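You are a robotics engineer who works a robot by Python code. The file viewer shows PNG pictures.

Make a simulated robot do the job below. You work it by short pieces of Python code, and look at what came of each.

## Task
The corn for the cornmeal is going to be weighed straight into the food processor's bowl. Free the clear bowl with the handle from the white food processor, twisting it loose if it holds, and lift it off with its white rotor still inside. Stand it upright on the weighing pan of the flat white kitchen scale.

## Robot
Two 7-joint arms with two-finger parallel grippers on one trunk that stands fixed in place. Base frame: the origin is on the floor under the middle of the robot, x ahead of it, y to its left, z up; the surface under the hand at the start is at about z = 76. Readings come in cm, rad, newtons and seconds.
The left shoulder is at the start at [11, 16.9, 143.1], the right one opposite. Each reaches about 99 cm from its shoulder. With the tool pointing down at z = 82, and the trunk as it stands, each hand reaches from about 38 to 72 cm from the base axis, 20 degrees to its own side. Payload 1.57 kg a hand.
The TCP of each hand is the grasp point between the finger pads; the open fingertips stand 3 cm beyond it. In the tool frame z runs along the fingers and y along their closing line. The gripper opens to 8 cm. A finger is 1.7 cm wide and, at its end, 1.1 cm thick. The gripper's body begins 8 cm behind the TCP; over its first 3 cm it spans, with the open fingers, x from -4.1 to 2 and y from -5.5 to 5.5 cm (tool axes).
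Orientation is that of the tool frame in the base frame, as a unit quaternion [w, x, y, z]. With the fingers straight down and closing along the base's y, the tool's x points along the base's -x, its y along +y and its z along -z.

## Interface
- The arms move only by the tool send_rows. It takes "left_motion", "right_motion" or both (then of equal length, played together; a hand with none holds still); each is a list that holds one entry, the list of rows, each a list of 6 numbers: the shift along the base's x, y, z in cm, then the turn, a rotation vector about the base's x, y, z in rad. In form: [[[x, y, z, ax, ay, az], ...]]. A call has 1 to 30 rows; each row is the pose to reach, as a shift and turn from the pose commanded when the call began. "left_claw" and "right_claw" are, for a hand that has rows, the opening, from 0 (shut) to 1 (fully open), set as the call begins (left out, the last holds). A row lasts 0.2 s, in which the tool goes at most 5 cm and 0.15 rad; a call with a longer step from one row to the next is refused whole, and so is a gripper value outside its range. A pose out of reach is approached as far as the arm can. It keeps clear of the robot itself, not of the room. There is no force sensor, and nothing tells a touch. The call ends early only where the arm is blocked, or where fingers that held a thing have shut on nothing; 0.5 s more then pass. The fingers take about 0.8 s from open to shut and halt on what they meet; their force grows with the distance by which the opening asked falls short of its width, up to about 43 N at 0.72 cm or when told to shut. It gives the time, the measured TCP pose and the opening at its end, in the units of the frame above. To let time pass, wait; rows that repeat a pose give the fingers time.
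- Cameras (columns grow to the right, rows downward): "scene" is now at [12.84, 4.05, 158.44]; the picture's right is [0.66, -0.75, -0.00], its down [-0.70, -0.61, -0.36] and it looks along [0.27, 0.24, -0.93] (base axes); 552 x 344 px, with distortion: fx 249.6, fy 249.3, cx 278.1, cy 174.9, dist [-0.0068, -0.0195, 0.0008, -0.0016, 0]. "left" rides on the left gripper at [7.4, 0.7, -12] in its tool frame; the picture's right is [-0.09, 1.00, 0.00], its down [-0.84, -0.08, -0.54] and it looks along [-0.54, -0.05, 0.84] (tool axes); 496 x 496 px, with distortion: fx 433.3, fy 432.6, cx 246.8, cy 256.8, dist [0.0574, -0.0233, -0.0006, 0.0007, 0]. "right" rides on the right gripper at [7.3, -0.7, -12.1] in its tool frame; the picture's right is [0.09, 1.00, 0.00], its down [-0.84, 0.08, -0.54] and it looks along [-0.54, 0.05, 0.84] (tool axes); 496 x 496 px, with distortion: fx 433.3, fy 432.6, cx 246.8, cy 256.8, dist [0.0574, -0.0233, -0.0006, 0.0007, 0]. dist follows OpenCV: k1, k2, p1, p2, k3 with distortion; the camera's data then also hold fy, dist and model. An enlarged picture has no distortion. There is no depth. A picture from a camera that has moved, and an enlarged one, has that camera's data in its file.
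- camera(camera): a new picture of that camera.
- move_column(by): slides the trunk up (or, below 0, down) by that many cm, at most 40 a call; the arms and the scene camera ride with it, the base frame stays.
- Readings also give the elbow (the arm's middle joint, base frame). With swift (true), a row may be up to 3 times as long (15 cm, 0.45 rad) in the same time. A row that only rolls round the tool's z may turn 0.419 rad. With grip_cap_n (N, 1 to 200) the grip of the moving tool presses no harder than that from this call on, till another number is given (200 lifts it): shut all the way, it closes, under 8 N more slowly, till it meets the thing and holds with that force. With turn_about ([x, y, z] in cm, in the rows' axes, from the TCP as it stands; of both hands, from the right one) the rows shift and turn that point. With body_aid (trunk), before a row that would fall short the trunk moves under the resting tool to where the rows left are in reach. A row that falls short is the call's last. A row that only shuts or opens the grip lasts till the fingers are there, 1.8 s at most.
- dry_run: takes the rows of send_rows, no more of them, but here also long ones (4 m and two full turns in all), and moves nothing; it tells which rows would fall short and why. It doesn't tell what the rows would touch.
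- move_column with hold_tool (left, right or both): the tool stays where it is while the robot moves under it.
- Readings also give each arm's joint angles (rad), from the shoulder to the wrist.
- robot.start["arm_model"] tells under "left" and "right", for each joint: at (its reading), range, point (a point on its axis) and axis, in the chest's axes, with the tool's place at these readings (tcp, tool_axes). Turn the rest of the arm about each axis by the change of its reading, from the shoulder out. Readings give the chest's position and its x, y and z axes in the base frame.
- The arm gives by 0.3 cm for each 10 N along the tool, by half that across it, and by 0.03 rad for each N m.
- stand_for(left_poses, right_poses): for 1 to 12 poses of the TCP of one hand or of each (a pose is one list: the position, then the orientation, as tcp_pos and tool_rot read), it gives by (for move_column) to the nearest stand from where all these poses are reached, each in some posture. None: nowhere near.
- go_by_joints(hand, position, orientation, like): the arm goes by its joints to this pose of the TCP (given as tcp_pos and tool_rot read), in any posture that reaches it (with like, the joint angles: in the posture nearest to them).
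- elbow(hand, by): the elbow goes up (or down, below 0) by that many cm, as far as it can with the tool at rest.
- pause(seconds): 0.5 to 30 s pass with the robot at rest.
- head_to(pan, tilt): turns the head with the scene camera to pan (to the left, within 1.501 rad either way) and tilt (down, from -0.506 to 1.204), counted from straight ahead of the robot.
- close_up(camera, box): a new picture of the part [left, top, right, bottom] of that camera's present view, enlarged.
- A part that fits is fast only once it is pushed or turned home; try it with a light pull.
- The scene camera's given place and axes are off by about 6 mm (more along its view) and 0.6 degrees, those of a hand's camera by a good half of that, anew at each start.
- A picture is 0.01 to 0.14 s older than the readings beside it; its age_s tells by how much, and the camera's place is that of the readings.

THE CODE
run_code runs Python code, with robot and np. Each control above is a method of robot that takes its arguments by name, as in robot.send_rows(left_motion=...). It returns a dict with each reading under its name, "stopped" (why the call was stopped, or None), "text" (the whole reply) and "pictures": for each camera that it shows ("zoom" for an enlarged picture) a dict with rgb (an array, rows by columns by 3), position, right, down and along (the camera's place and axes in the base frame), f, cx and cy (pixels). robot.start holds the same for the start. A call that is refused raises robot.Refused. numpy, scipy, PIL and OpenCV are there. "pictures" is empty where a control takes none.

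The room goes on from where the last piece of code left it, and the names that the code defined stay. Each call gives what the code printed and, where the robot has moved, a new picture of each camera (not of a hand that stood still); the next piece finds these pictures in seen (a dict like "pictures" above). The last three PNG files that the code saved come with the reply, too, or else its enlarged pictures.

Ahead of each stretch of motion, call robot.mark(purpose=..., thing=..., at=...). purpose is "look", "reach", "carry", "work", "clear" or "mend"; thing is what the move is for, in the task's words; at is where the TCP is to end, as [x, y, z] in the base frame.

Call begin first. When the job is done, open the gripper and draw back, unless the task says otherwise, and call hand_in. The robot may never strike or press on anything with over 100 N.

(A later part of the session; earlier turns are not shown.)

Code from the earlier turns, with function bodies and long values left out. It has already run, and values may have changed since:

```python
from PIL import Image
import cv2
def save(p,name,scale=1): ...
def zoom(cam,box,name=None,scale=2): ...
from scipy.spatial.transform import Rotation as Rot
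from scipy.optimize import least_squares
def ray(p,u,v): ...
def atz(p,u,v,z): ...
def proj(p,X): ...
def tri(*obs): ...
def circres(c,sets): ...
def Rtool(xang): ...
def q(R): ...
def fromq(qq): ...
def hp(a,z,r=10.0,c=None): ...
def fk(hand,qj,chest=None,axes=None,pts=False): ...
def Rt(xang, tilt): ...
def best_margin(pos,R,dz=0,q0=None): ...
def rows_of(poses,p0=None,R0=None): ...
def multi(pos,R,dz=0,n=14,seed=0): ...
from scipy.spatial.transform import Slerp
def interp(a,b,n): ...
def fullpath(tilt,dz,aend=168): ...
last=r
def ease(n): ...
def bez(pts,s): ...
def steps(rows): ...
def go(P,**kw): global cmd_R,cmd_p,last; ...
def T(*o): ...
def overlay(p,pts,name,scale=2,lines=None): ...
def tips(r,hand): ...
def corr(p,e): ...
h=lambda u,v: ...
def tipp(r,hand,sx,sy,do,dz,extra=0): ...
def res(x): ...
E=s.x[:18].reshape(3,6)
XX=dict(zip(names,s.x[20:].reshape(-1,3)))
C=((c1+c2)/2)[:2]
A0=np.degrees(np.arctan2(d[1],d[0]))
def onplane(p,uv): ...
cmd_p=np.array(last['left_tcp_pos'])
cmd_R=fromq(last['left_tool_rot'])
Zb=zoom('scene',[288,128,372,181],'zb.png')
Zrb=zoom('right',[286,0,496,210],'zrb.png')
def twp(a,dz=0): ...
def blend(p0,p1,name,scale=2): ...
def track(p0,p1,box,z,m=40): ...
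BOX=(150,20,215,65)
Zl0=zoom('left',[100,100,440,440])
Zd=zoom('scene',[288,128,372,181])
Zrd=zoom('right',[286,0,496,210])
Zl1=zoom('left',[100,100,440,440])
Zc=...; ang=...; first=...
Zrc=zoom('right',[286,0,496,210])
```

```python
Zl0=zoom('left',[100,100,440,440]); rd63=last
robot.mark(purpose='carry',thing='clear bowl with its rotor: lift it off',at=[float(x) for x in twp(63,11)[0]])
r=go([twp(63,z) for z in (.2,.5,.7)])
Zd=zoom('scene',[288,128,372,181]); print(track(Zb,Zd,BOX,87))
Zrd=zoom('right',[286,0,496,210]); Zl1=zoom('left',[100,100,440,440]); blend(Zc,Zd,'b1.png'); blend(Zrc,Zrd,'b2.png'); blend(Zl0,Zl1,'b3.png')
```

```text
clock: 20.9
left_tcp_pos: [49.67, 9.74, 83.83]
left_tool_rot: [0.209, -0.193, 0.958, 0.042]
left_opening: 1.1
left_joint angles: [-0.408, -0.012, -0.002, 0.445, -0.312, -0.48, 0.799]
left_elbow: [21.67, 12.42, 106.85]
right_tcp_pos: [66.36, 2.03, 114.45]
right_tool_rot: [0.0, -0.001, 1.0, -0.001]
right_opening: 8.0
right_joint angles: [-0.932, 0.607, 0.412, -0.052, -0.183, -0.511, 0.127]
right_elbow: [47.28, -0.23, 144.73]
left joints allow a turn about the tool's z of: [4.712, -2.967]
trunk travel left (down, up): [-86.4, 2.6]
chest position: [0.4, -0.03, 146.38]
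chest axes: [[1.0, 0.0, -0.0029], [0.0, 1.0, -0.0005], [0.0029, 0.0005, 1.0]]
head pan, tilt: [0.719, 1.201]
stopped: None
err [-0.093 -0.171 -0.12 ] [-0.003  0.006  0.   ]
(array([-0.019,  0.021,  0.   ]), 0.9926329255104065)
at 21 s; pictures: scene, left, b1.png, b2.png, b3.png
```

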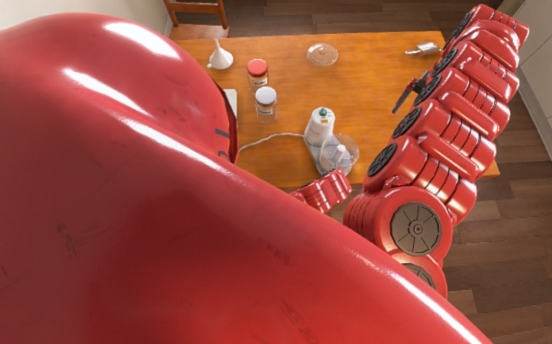

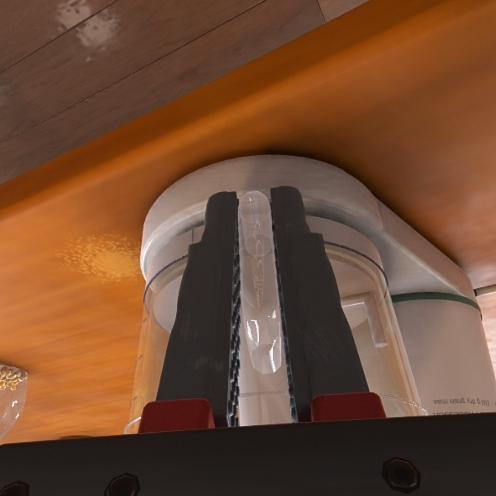

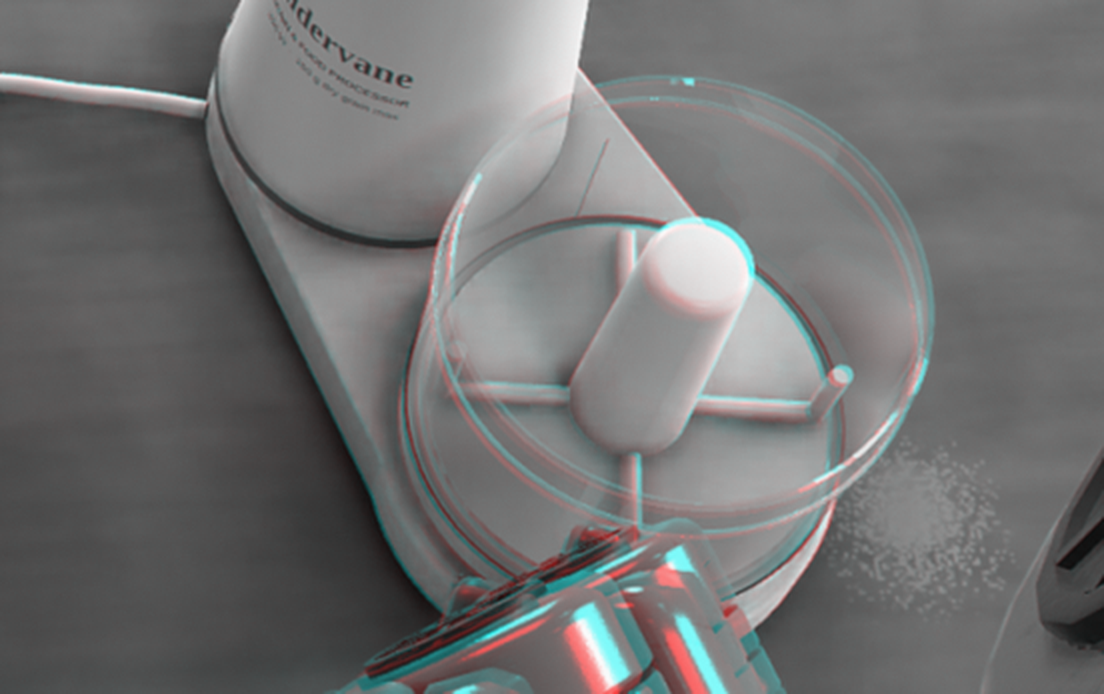

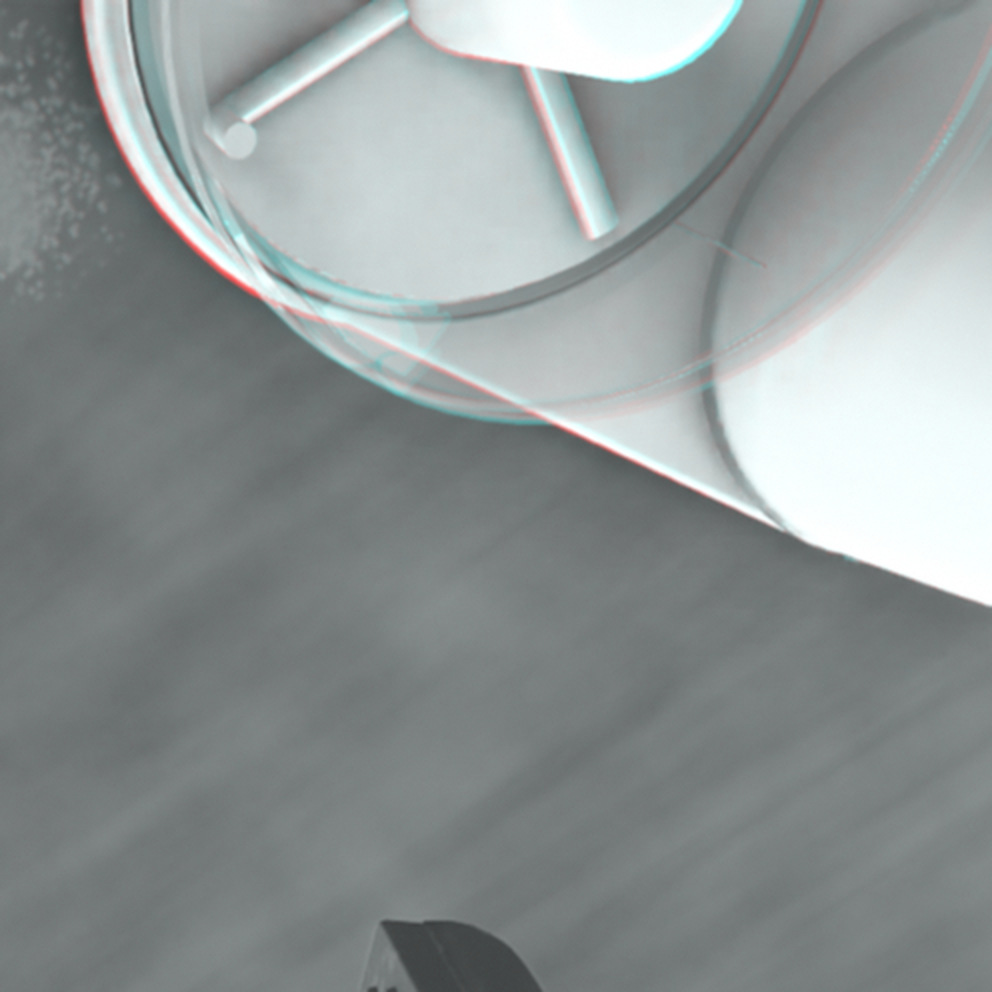

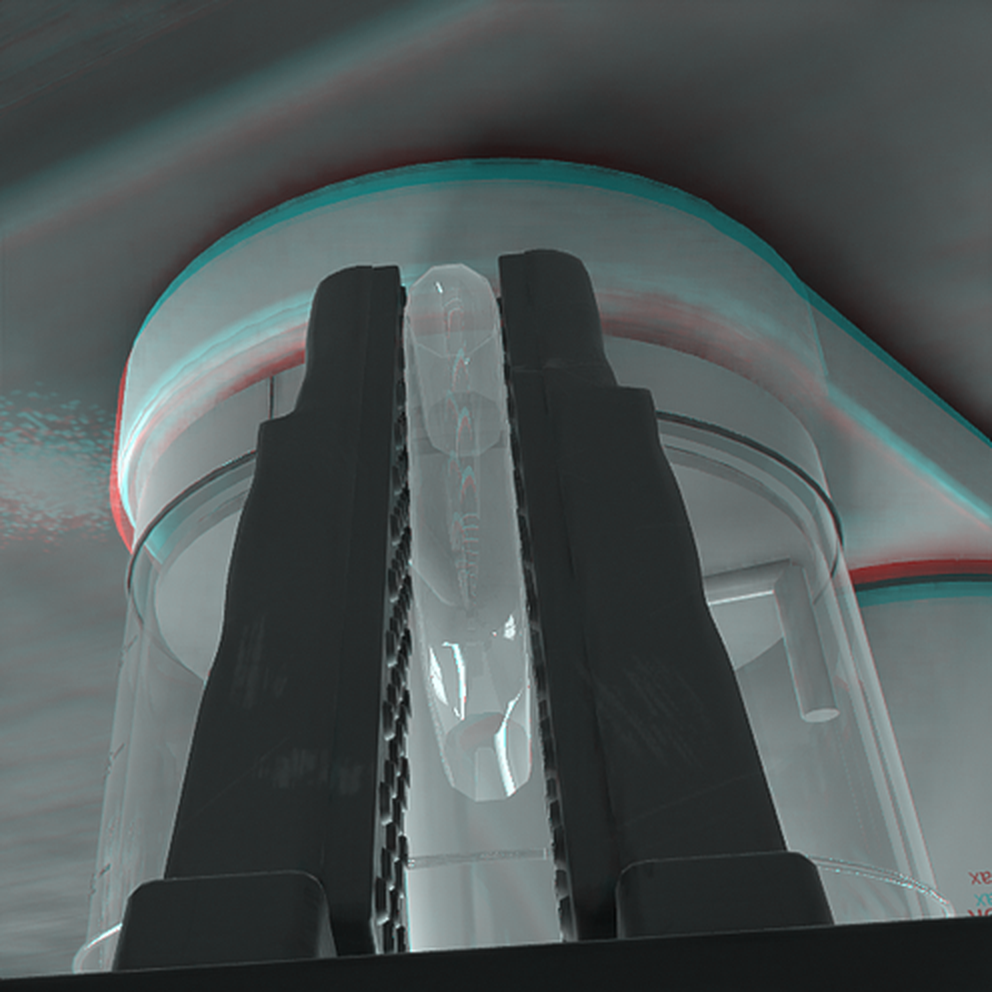

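```python
r=go([twp(63,z) for z in (1.1,1.8,2.5,3.0)])
Zd=zoom('scene',[288,128,372,181]); d,sc=track(Zb,Zd,BOX,87); print(d,sc)
if np.linalg.norm(d)<0.15 and sc>0.6 and not r['stopped']:
    r=go([twp(63,3+5*s) for s in ease(6)])
    Zd=zoom('scene',[288,128,372,181]); print(track(Zb,Zd,BOX,87))
save(Zd,'zd.png',2); Zl1=zoom('left',[70,40,450,420],'zl.png'); Zrd=zoom('right',[286,0,496,210],'zr.png')
```

```text
clock: 22.2
left_tcp_pos: [49.75, 9.87, 86.23]
left_tool_rot: [0.213, -0.193, 0.957, 0.043]
left_opening: 1.2
left_joint angles: [-0.417, -0.017, 0.002, 0.475, -0.311, -0.511, 0.778]
left_elbow: [21.26, 12.62, 107.44]
right_tcp_pos: [66.35, 2.01, 114.46]
right_tool_rot: [0.0, -0.001, 1.0, -0.001]
right_opening: 8.0
right_joint angles: [-0.93, 0.607, 0.412, -0.052, -0.183, -0.511, 0.127]
right_elbow: [47.28, -0.23, 144.73]
left joints allow a turn about the tool's z of: [4.538, -2.793]
trunk travel left (down, up): [-86.4, 2.6]
chest position: [0.36, -0.03, 146.38]
chest axes: [[1.0, 0.0, -0.0026], [0.0, 1.0, -0.0005], [0.0026, 0.0005, 1.0]]
head pan, tilt: [0.719, 1.201]
stopped: None
err [-0.013 -0.041 -0.02 ] [ 0.001 -0.002  0.001]
[-0.027  0.017  0.   ] 0.9919408559799194
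clock: 23.9
left_tcp_pos: [49.73, 9.81, 91.26]
left_tool_rot: [0.21, -0.193, 0.958, 0.042]
left_opening: 1.14
left_joint angles: [-0.426, -0.019, 0.012, 0.531, -0.297, -0.586, 0.728]
left_elbow: [21.81, 12.58, 109.38]
right_tcp_pos: [66.34, 2.03, 114.47]
right_tool_rot: [0.0, -0.001, 1.0, -0.001]
right_opening: 8.0
right_joint angles: [-0.932, 0.607, 0.412, -0.052, -0.183, -0.511, 0.127]
right_elbow: [47.28, -0.23, 144.73]
left joints allow a turn about the tool's z of: [4.538, -2.793]
trunk travel left (down, up): [-86.4, 2.6]
chest position: [0.37, -0.03, 146.38]
chest axes: [[1.0, 0.0, -0.0027], [0.0, 1.0, -0.0005], [0.0027, 0.0005, 1.0]]
head pan, tilt: [0.719, 1.201]
stopped: None
err [-0.033 -0.101  0.01 ] [-0.002  0.004  0.   ]
(array([-0.063,  0.141,  0.   ]), 0.9581647515296936)
at 24 s; pictures: scene, left, zd.png, zl.png, zr.png
```

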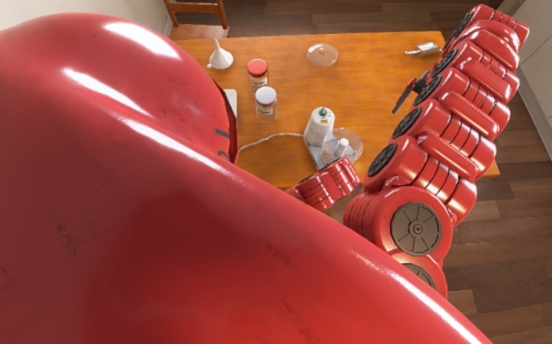

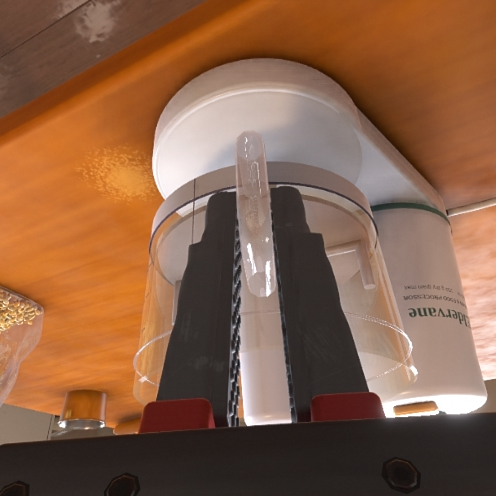

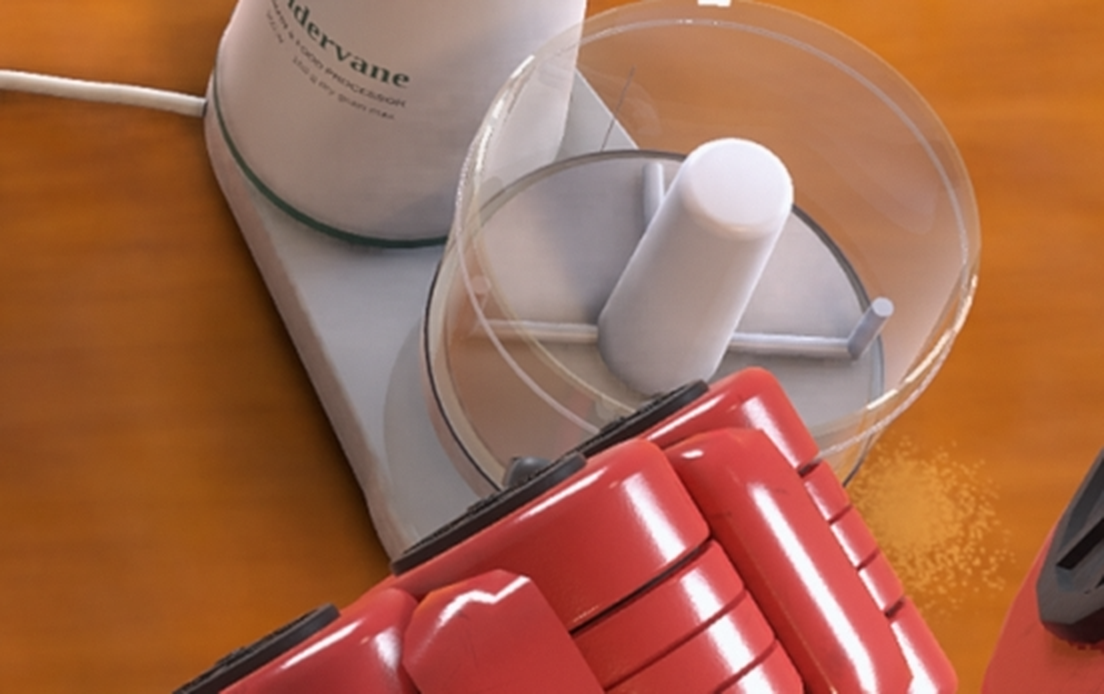

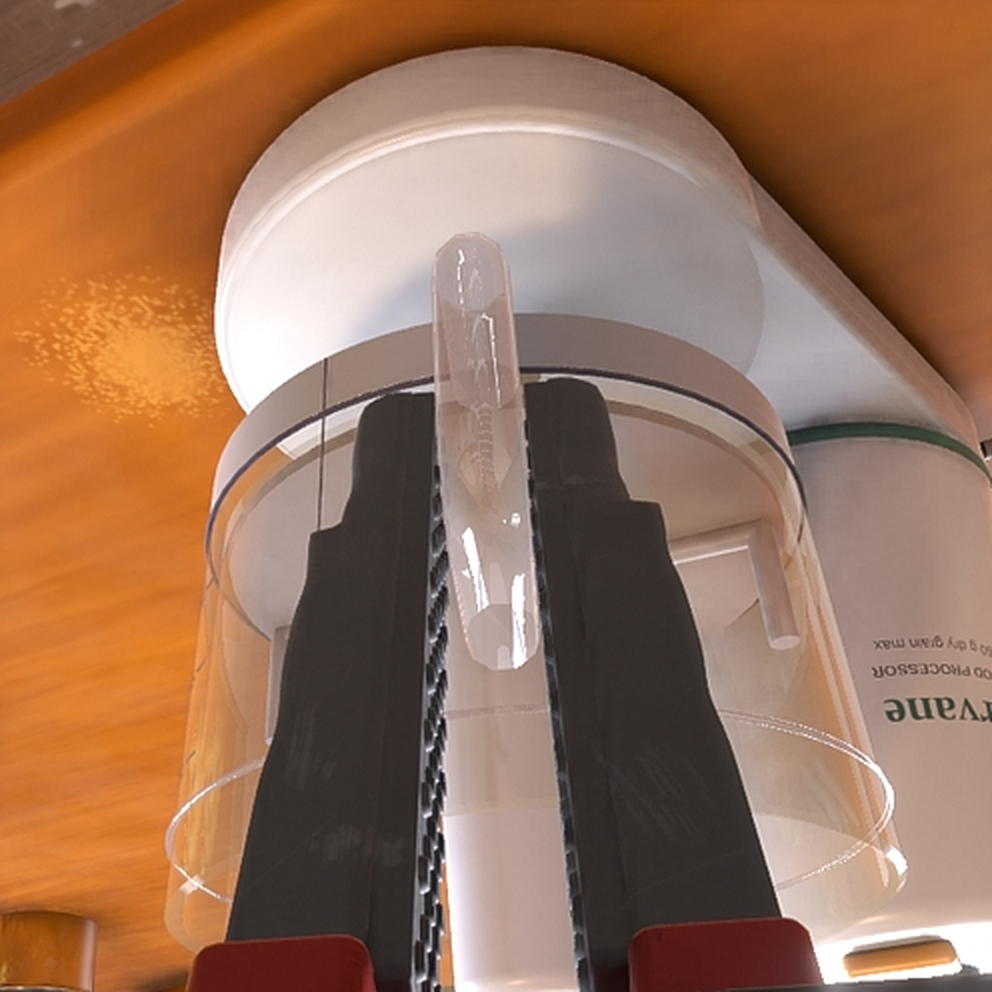

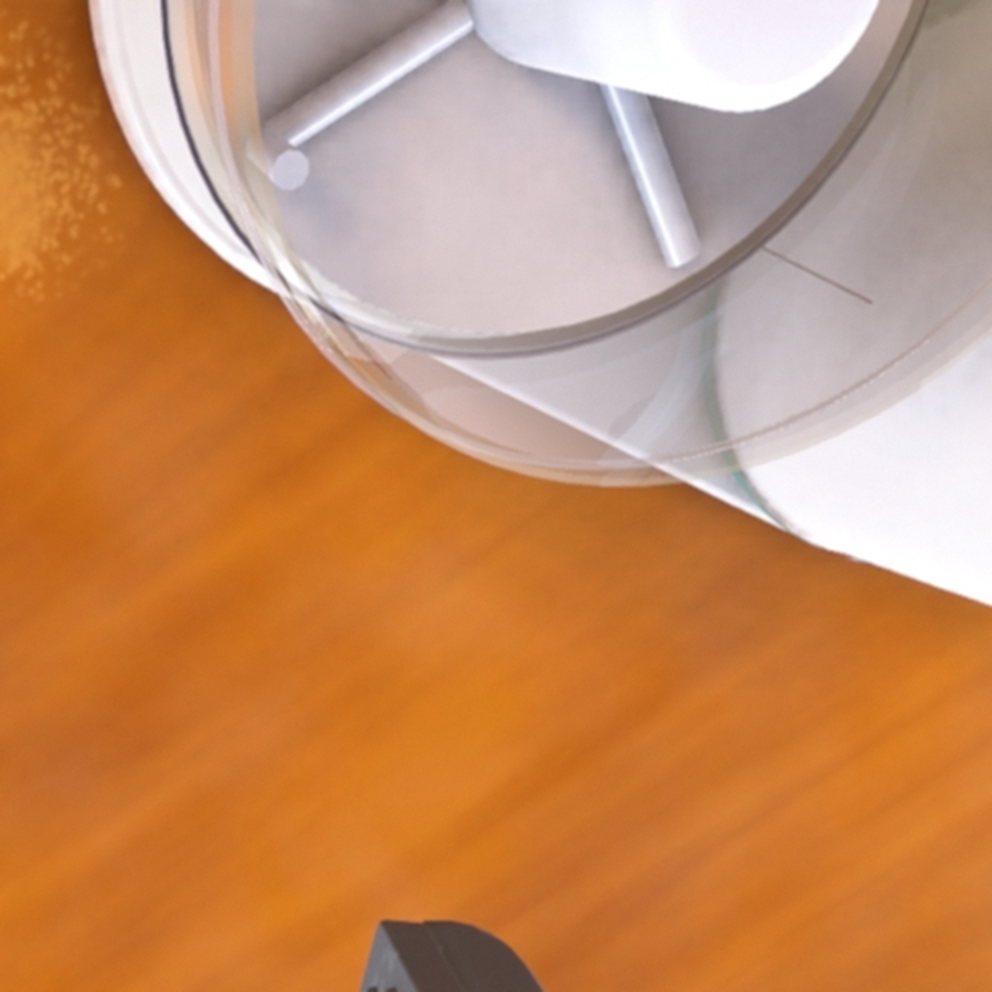

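```python
rd8=last
# bowl model in bowl frame: origin on axis at z=79.0, x toward handle
Rb0=Rot.from_rotvec([0,0,np.radians(A0)]); ob0=np.r_[C,79.0]
BM={n:Rb0.inv().apply(XX[n]-ob0) for n in ('pin1','pin2','rotor','h_top','h_low','seam1','seam2','seam1b','armend')}
def fitbowl(obs,x0):
    def rs(x):
        R=Rot.from_rotvec(x[3:5].tolist()+[0])*Rot.from_rotvec([0,0,x[5]]); out=[]
        for n,ci,p,uv in obs:
            pc=corr(p,E[ci]); X=x[:3]+R.apply(BM[n]); out.extend((proj(pc,X)[0]-uv)*np.linalg.norm(X-pc['position'])/p['f'])
        return np.array(out)
    s=least_squares(rs,x0); x=s.x
    print('bowl',x[:3],'tilt deg',np.degrees(x[3:5]),'az',np.degrees(x[5]),'res',np.round(s.fun,2))
    return x[:3],Rot.from_rotvec(x[3:5].tolist()+[0])*Rot.from_rotvec([0,0,x[5]])
obs=[('pin1',1,Zl1,h(784,642)),('h_top',1,Zl1,h(502,636)),('h_low',1,Zl1,h(484,375)),('seam1b',1,Zl1,h(326,358)),
('pin2',0,Zd,h(882,307)),('rotor',0,Zd,h(738,184)),('seam2',0,Zd,h(634,67)),('pin1',0,Zd,h(480,286)),
('pin2',2,Zrd,h(290,170)),('seam2',2,Zrd,h(872,302)),('armend',2,Zrd,h(685,259))]
ob,Rb=fitbowl(obs,[59,13.7,84,0,0,np.radians(203)])
Rl=fromq(last['left_tool_rot']); pl=np.array(last['left_tcp_pos'])
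print('tcp in bowl',Rb.inv().apply(pl-ob),'tool z in bowl',Rb.inv().apply(Rl.apply([0,0,1])))
print('tips in bowl',[Rb.inv().apply(pl+Rl.apply([sx,0,3])-ob) for sx in(-.85,.85)])
def circle(o,R,r,z): return [o+R.apply([r*np.cos(t),r*np.sin(t),z]) for t in np.linspace(0,2*np.pi,73)]
def bowl_lines(o,R): return [circle(o,R,6.5,0),circle(o,R,7.0,8.6),[o+R.apply([a,0,b]) for a,b in [(6.65,6.76),(9.2,6.8),(10.08,6),(10.08,2.6),(9.2,1.8),(6.63,1.78)]]]
overlay(corr(Zl1,E[1]),[],'zl.png',lines=bowl_lines(ob,Rb)+[[np.r_[C,79],np.r_[C,88]]])
Ze=zoom('scene',[285,100,375,180]); overlay(corr(Ze,E[0]),[],'ze.png',lines=bowl_lines(ob,Rb))
Zf=zoom('left',[340,270,496,426],'zf.png')
```

```text
bowl [58.653 13.504 83.85 ] tilt deg [-0.941  1.861] az 202.8878091384665 res [ 0.08 -0.06  0.01  0.01  0.    0.09 -0.04 -0.12  0.07  0.1   0.01 -0.03
  0.05  0.07  0.06  0.04  0.13  0.03  0.05  0.04  0.02  0.04]
tcp in bowl [ 9.92  -0.049  7.055] tool z in bowl [-0.451 -0.001 -0.893]
tips in bowl [array([ 7.808, -0.049,  4.76 ]), array([ 9.326, -0.054,  3.994])]
at 24 s; pictures: zl.png, ze.png, zf.png
```

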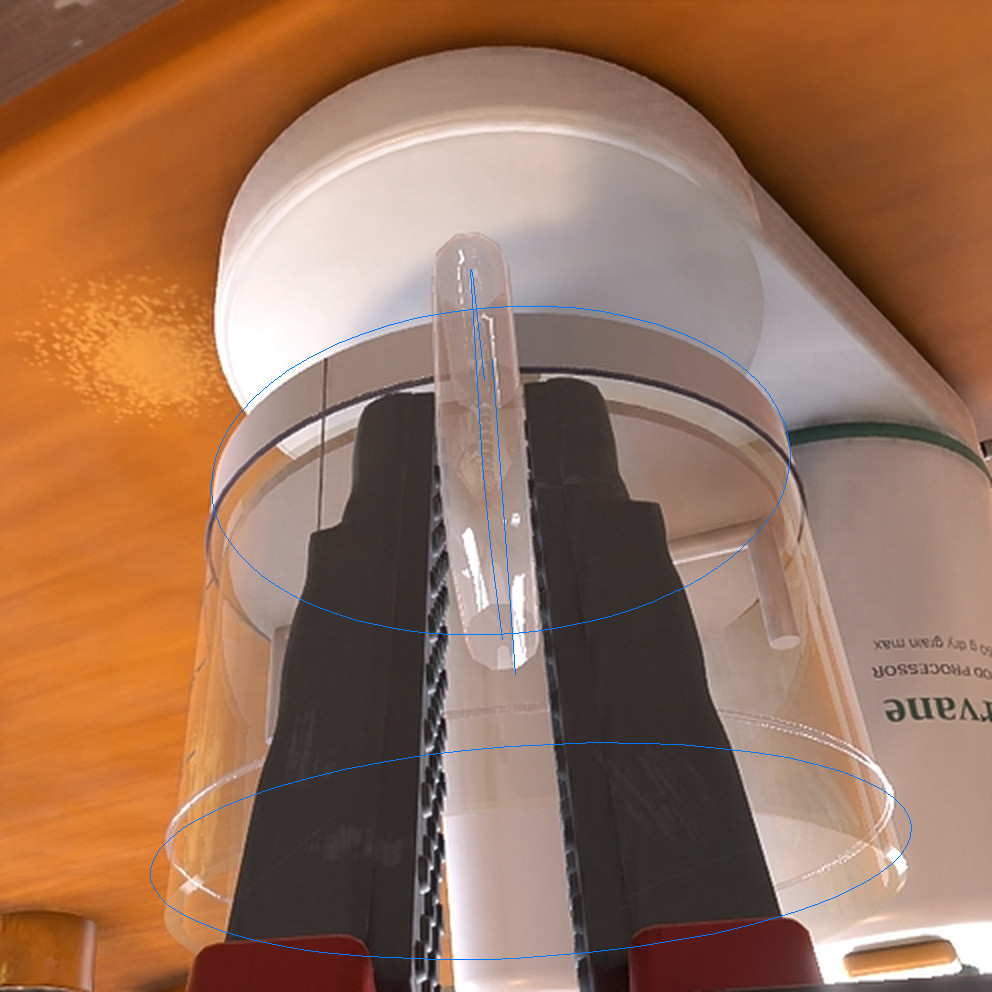

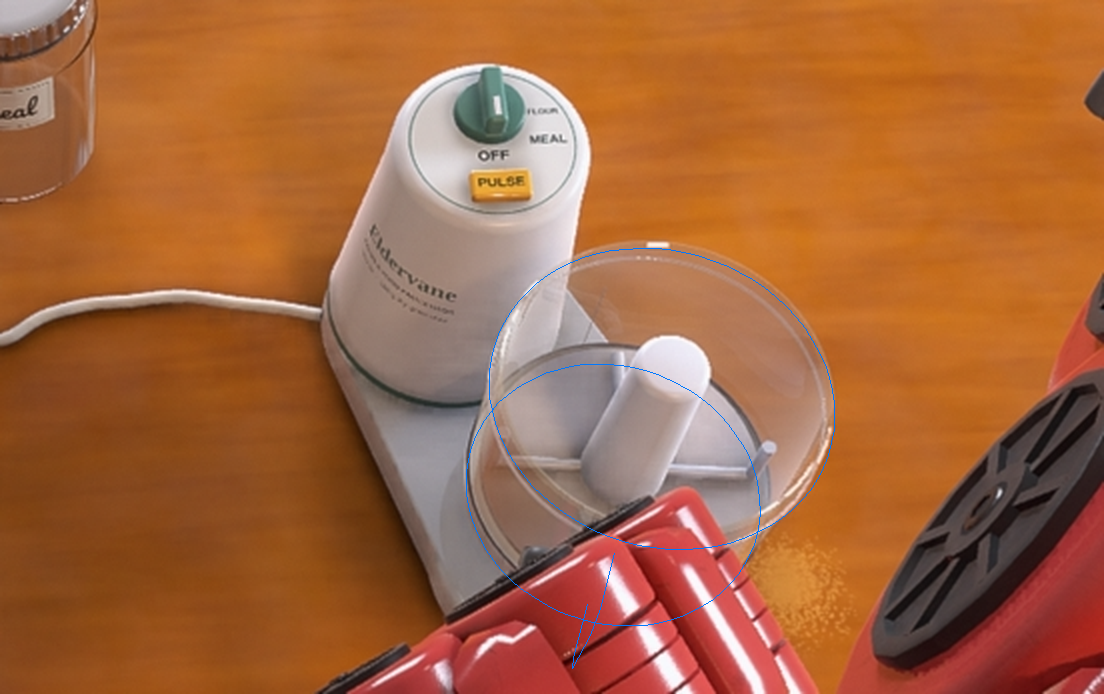

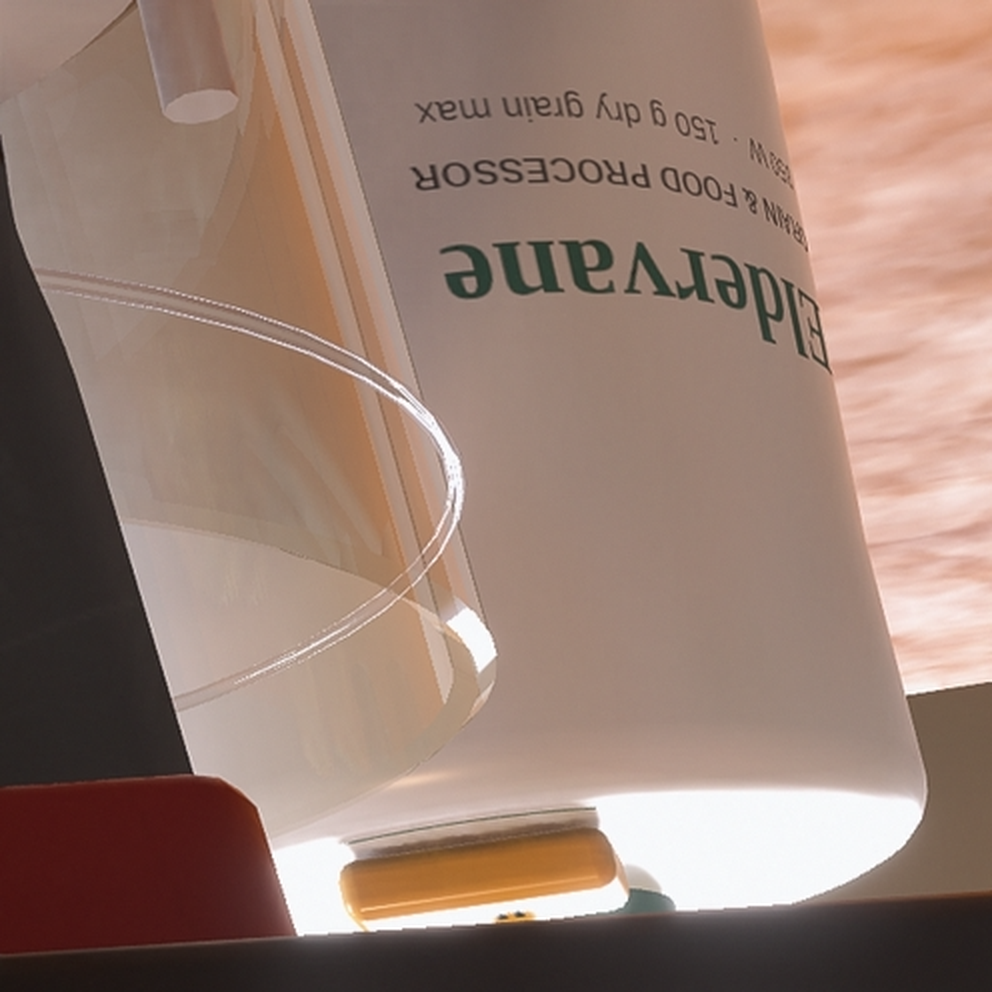

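```python
import os
print(sorted(os.listdir('.')))
blend(Zb,Zd,'b1.png'); blend(Zrb,Zrd,'b2.png')
Zg=zoom('left',[195,100,315,220]); overlay(corr(Zg,E[1]),[np.r_[C,79]],'zg.png')
```

```text
['.link', '.mark', '.new', '.shown', 'b1.png', 'b2.png', 'b3.png', 'now.json', 'pics', 'printed.txt', 's0.png', 'z10.png', 'z11.png', 'z12.png', 'z13.png', 'z14.png', 'z15.png', 'z2.png', 'z3.png', 'z4.png', 'z5.png', 'z6.png', 'z7.png', 'z8.png', 'z9.png', 'zb.png', 'zc.png', 'zd.png', 'ze.png', 'zf.png', 'zl.png', 'zlb.png', 'zr.png', 'zrb.png']
at 24 s; pictures: b1.png, b2.png, zg.png
```

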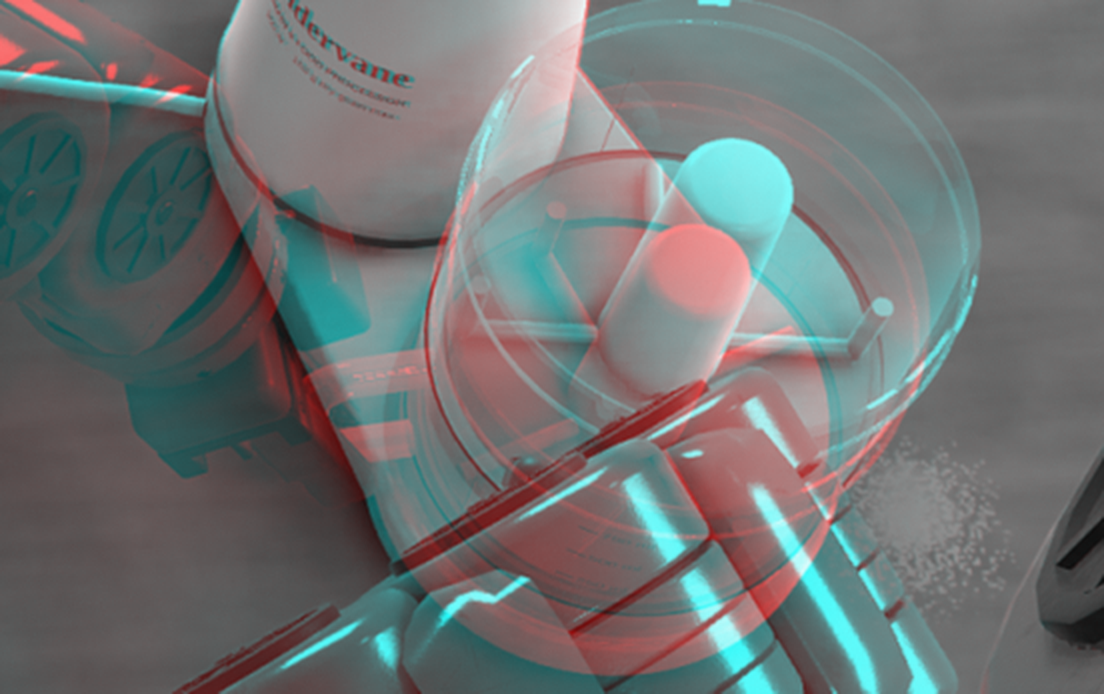

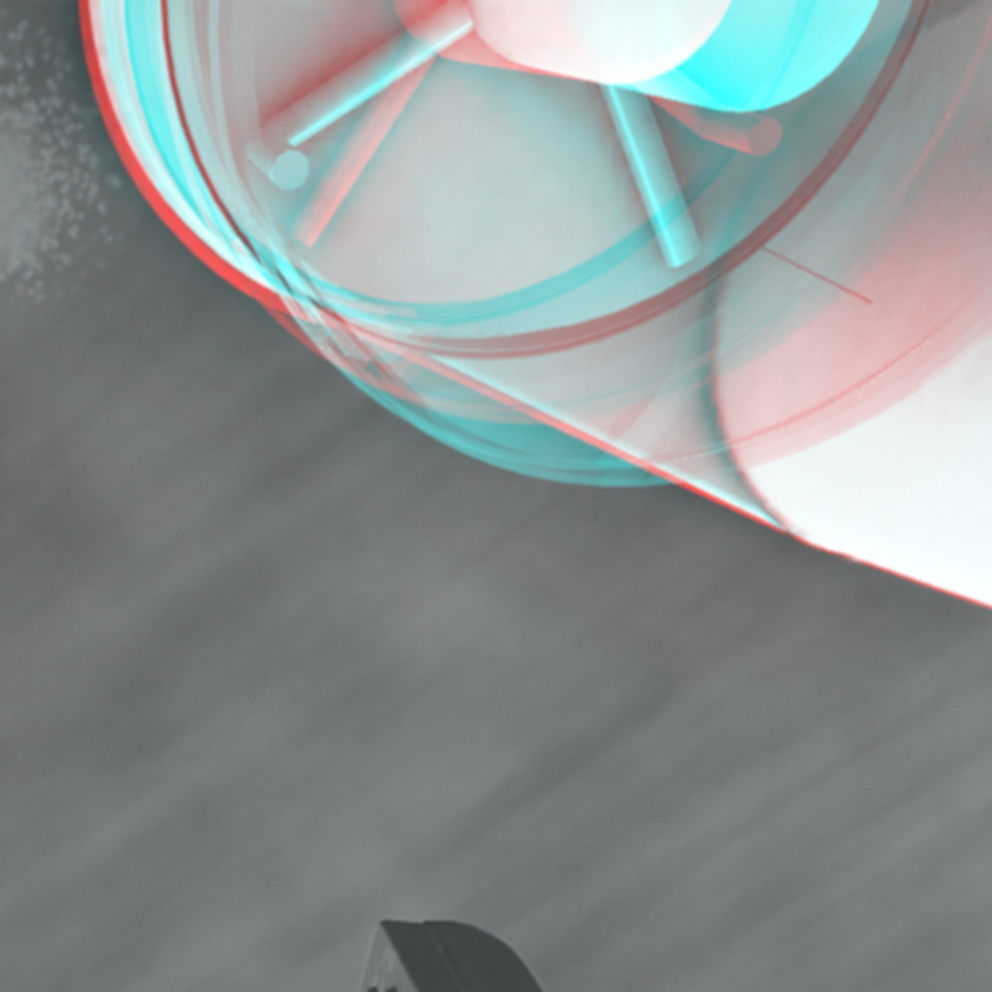

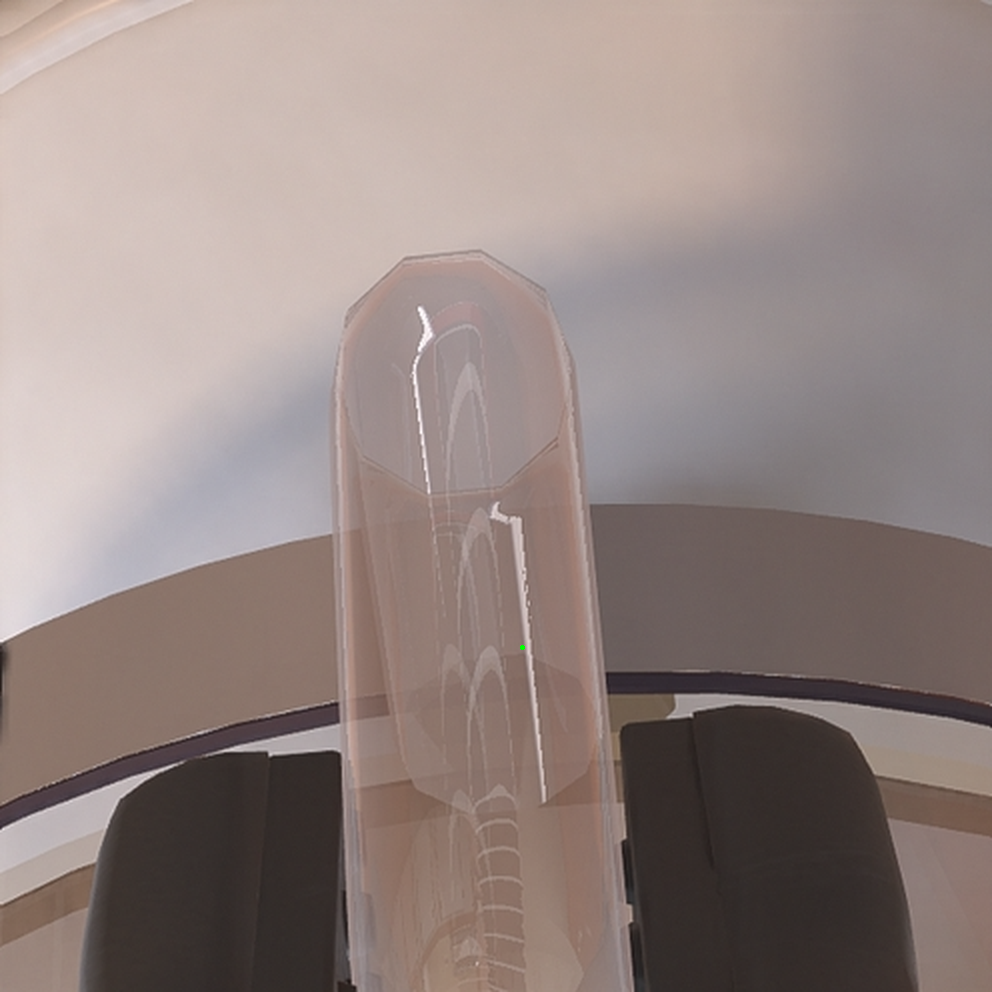

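```python
print(sorted(os.listdir('pics'))[-16:])
Zh=zoom('left',[225,160,305,215],'zh.png')
```

```text
['148_zoom.json', '148_zoom.png', '149_zoom.json', '149_zoom.png', '150_left.json', '150_left.png', '150_right.json', '150_right.png', '150_scene.json', '150_scene.png', '151_zoom.json', '151_zoom.png', '152_zoom.json', '152_zoom.png', '153_zoom.json', '153_zoom.png']
at 24 s; pictures: zh.png
```

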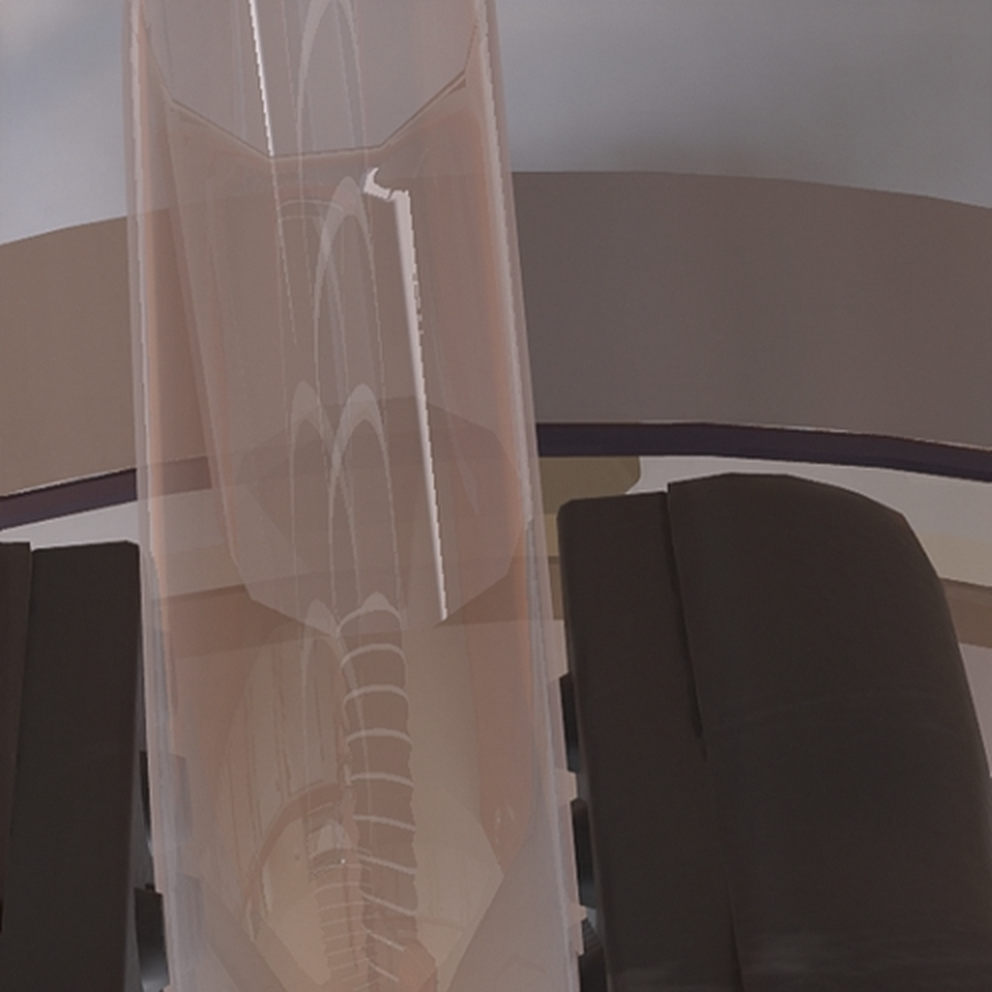

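```python
zs=[f for f in sorted(os.listdir('pics')) if f.endswith('zoom.png')][-12:]
print([(f,Image.open('pics/'+f).size) for f in zs])
sc_=[f for f in zs if Image.open('pics/'+f).size[0]==552]
mid={'rgb':np.array(Image.open('pics/'+sc_[-3]).convert('RGB'))}; print(sc_[-3])
blend(Zc,mid,'b1.png'); save(mid,'mid.png',2)
a=Zh['rgb'].astype(float)[170:340,40:360]; a=np.clip((a-a.mean((0,1)))*4+128,0,255)
Image.fromarray(a.astype(np.uint8)).resize((1280,680),Image.LANCZOS).save('zh.png')
```

```text
[('138_zoom.png', (496, 496)), ('140_zoom.png', (552, 347)), ('141_zoom.png', (496, 496)), ('142_zoom.png', (496, 496)), ('145_zoom.png', (552, 347)), ('147_zoom.png', (552, 347)), ('148_zoom.png', (496, 496)), ('149_zoom.png', (496, 496)), ('151_zoom.png', (552, 347)), ('152_zoom.png', (496, 496)), ('153_zoom.png', (496, 496)), ('154_zoom.png', (496, 496))]
145_zoom.png
at 24 s; pictures: b1.png, mid.png, zh.png
```

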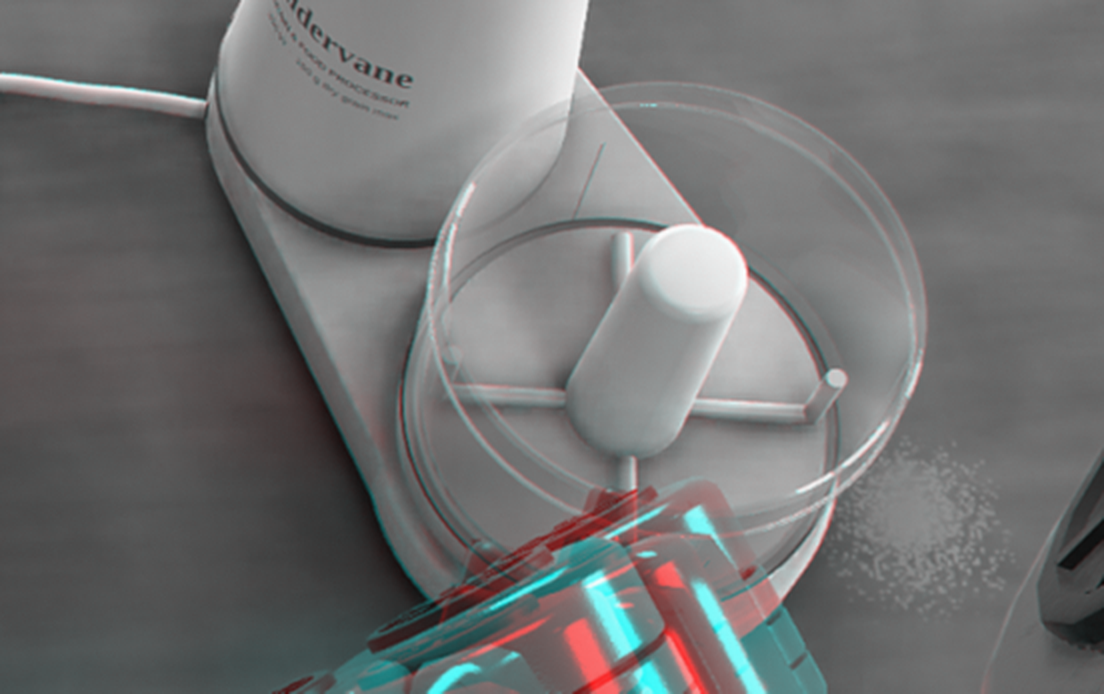

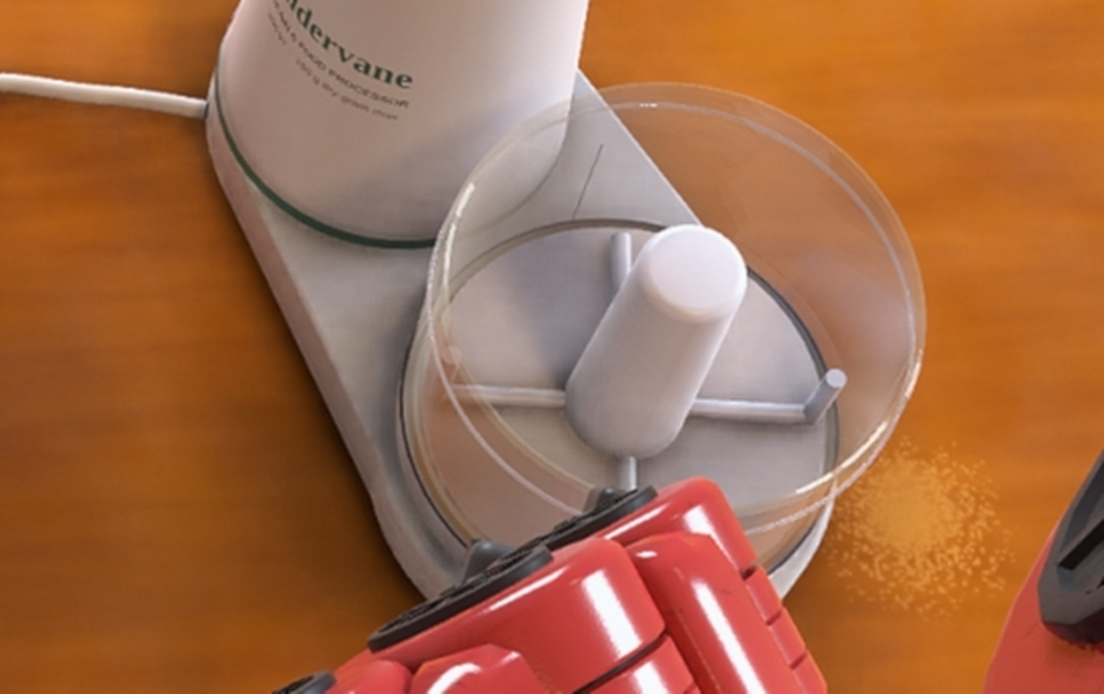

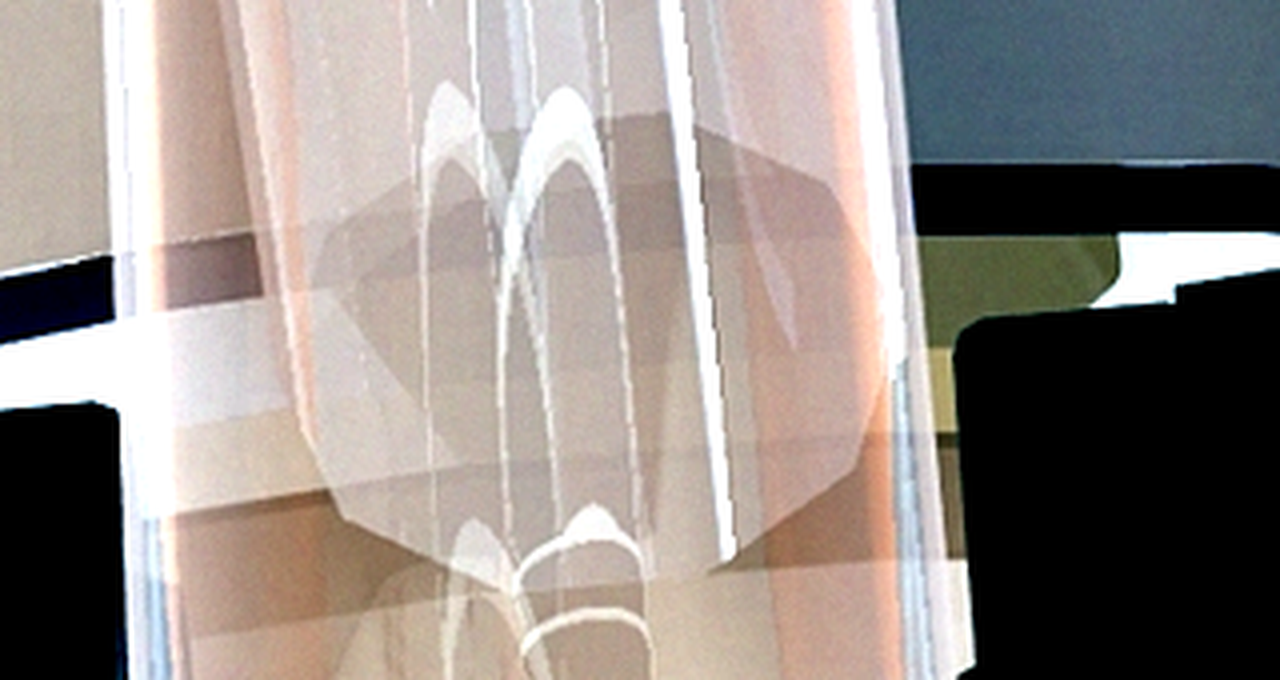

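```python
seat=np.array([(224,330),(234,278),(270,220),(340,165),(420,138),(500,131),(580,138),(660,165),(730,215),(762,275),(763,320),(750,365),(245,400)])/2
for z in (78.8,79.0,79.2):
    s=least_squares(lambda c:circres([c[0],c[1],z,c[2]],[(corr(Zl1,E[1]),seat)]),[59,13.7,7]); print(z,s.x,np.round(s.fun,2))
print('hub',atz(corr(Zh,E[1]),*h(237,475),79.1),atz(corr(Zh,E[1]),*h(640,465),79.1))
# seated bowl at 63 deg from earlier pictures
obs=[('pin2',0,Zc,h(838,378)),('rotor',0,Zc,h(695,267)),('seam2',0,Zc,h(605,143)),('pin2',2,Zrc,h(238,140)),('armend',2,Zrc,h(598,235)),('seam2',2,Zrc,h(760,265)),('pin1',1,Zl0,h(824,714)),('h_top',1,Zl0,h(487,757))]
ob63,Rb63=fitbowl(obs,[59,13.7,79,0,0,np.radians(203)])
```

```text
78.8 [59.084 13.779  6.799] [-0.    0.01  0.04  0.09  0.03 -0.06 -0.07 -0.07  0.03  0.06  0.02 -0.01
 -0.06]
79.0 [58.884 13.698  6.732] [-0.    0.01  0.04  0.09  0.03 -0.06 -0.07 -0.06  0.03  0.06  0.02 -0.01
 -0.06]
79.2 [58.684 13.618  6.665] [-0.    0.01  0.04  0.09  0.03 -0.06 -0.07 -0.06  0.03  0.06  0.01 -0.01
 -0.06]
hub [59.796 12.959 79.1  ] [59.133 15.072 79.1  ]
bowl [58.93  13.506 79.051] tilt deg [-0.596  0.097] az 202.3949372069431 res [ 0.08  0.09  0.01  0.08  0.03  0.15  0.12  0.1   0.02  0.04  0.02  0.04
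  0.05 -0.01  0.05  0.05]
at 24 s; pictures: none, as the robot has not moved
```

```python
# tool in bowl frame (measured)
t_in=Rb.inv().apply(pl-ob); R_in=Rb.inv()*Rl
def tool_for(o,R): return (np.array(o)+R.apply(t_in),R*R_in)
Rlev=Rot.from_rotvec([0,0,np.radians(202.8)])
tgt=tool_for([58.93,13.70,79.08],Rlev); print(tgt[0],(tgt[1]*cmd_R.inv()).as_rotvec())
sl=Slerp([0,1],Rot.concatenate([cmd_R,tgt[1]]))
P=[(cmd_p+(tgt[0]-cmd_p)*s,sl(min(1,2*s))) for s in ease(8)]
robot.mark(purpose='mend',thing='clear bowl: set it back on its seat to grip the slipped handle anew',at=[float(x) for x in tgt[0]])
r=go(P)
Zd=zoom('scene',[288,128,372,181]); print(track(Zb,Zd,BOX,87))
Zrd=zoom('right',[286,0,496,210]); Zl1=zoom('left',[70,40,450,420],'zl.png'); blend(Zc,Zd,'b1.png'); blend(Zrc,Zrd,'b2.png')
```

```text
[49.766  9.901 86.135] [ 0.014 -0.028 -0.001]
clock: 25.7
left_tcp_pos: [49.72, 9.86, 86.24]
left_tool_rot: [0.231, -0.191, 0.953, 0.046]
left_opening: 1.14
left_joint angles: [-0.44, -0.024, 0.0, 0.475, -0.351, -0.499, 0.805]
left_elbow: [20.67, 12.53, 107.35]
right_tcp_pos: [66.24, 2.17, 114.52]
right_tool_rot: [0.0, -0.001, 1.0, -0.001]
right_opening: 8.0
right_joint angles: [-0.932, 0.607, 0.412, -0.052, -0.183, -0.511, 0.127]
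right_elbow: [47.28, -0.23, 144.73]
left joints allow a turn about the tool's z of: [4.712, -2.793]
trunk travel left (down, up): [-86.4, 2.6]
chest position: [0.35, 0.07, 146.49]
chest axes: [[1.0, 0.0, -0.0025], [0.0, 1.0, -0.0005], [0.0025, 0.0005, 1.0]]
head pan, tilt: [0.719, 1.201]
stopped: None
err [-0.046 -0.041  0.105] [ 0.001 -0.008 -0.001]
(array([-0.076,  0.061,  0.   ]), 0.9608412384986877)
at 26 s; pictures: scene, left, zl.png, b1.png, b2.png
```

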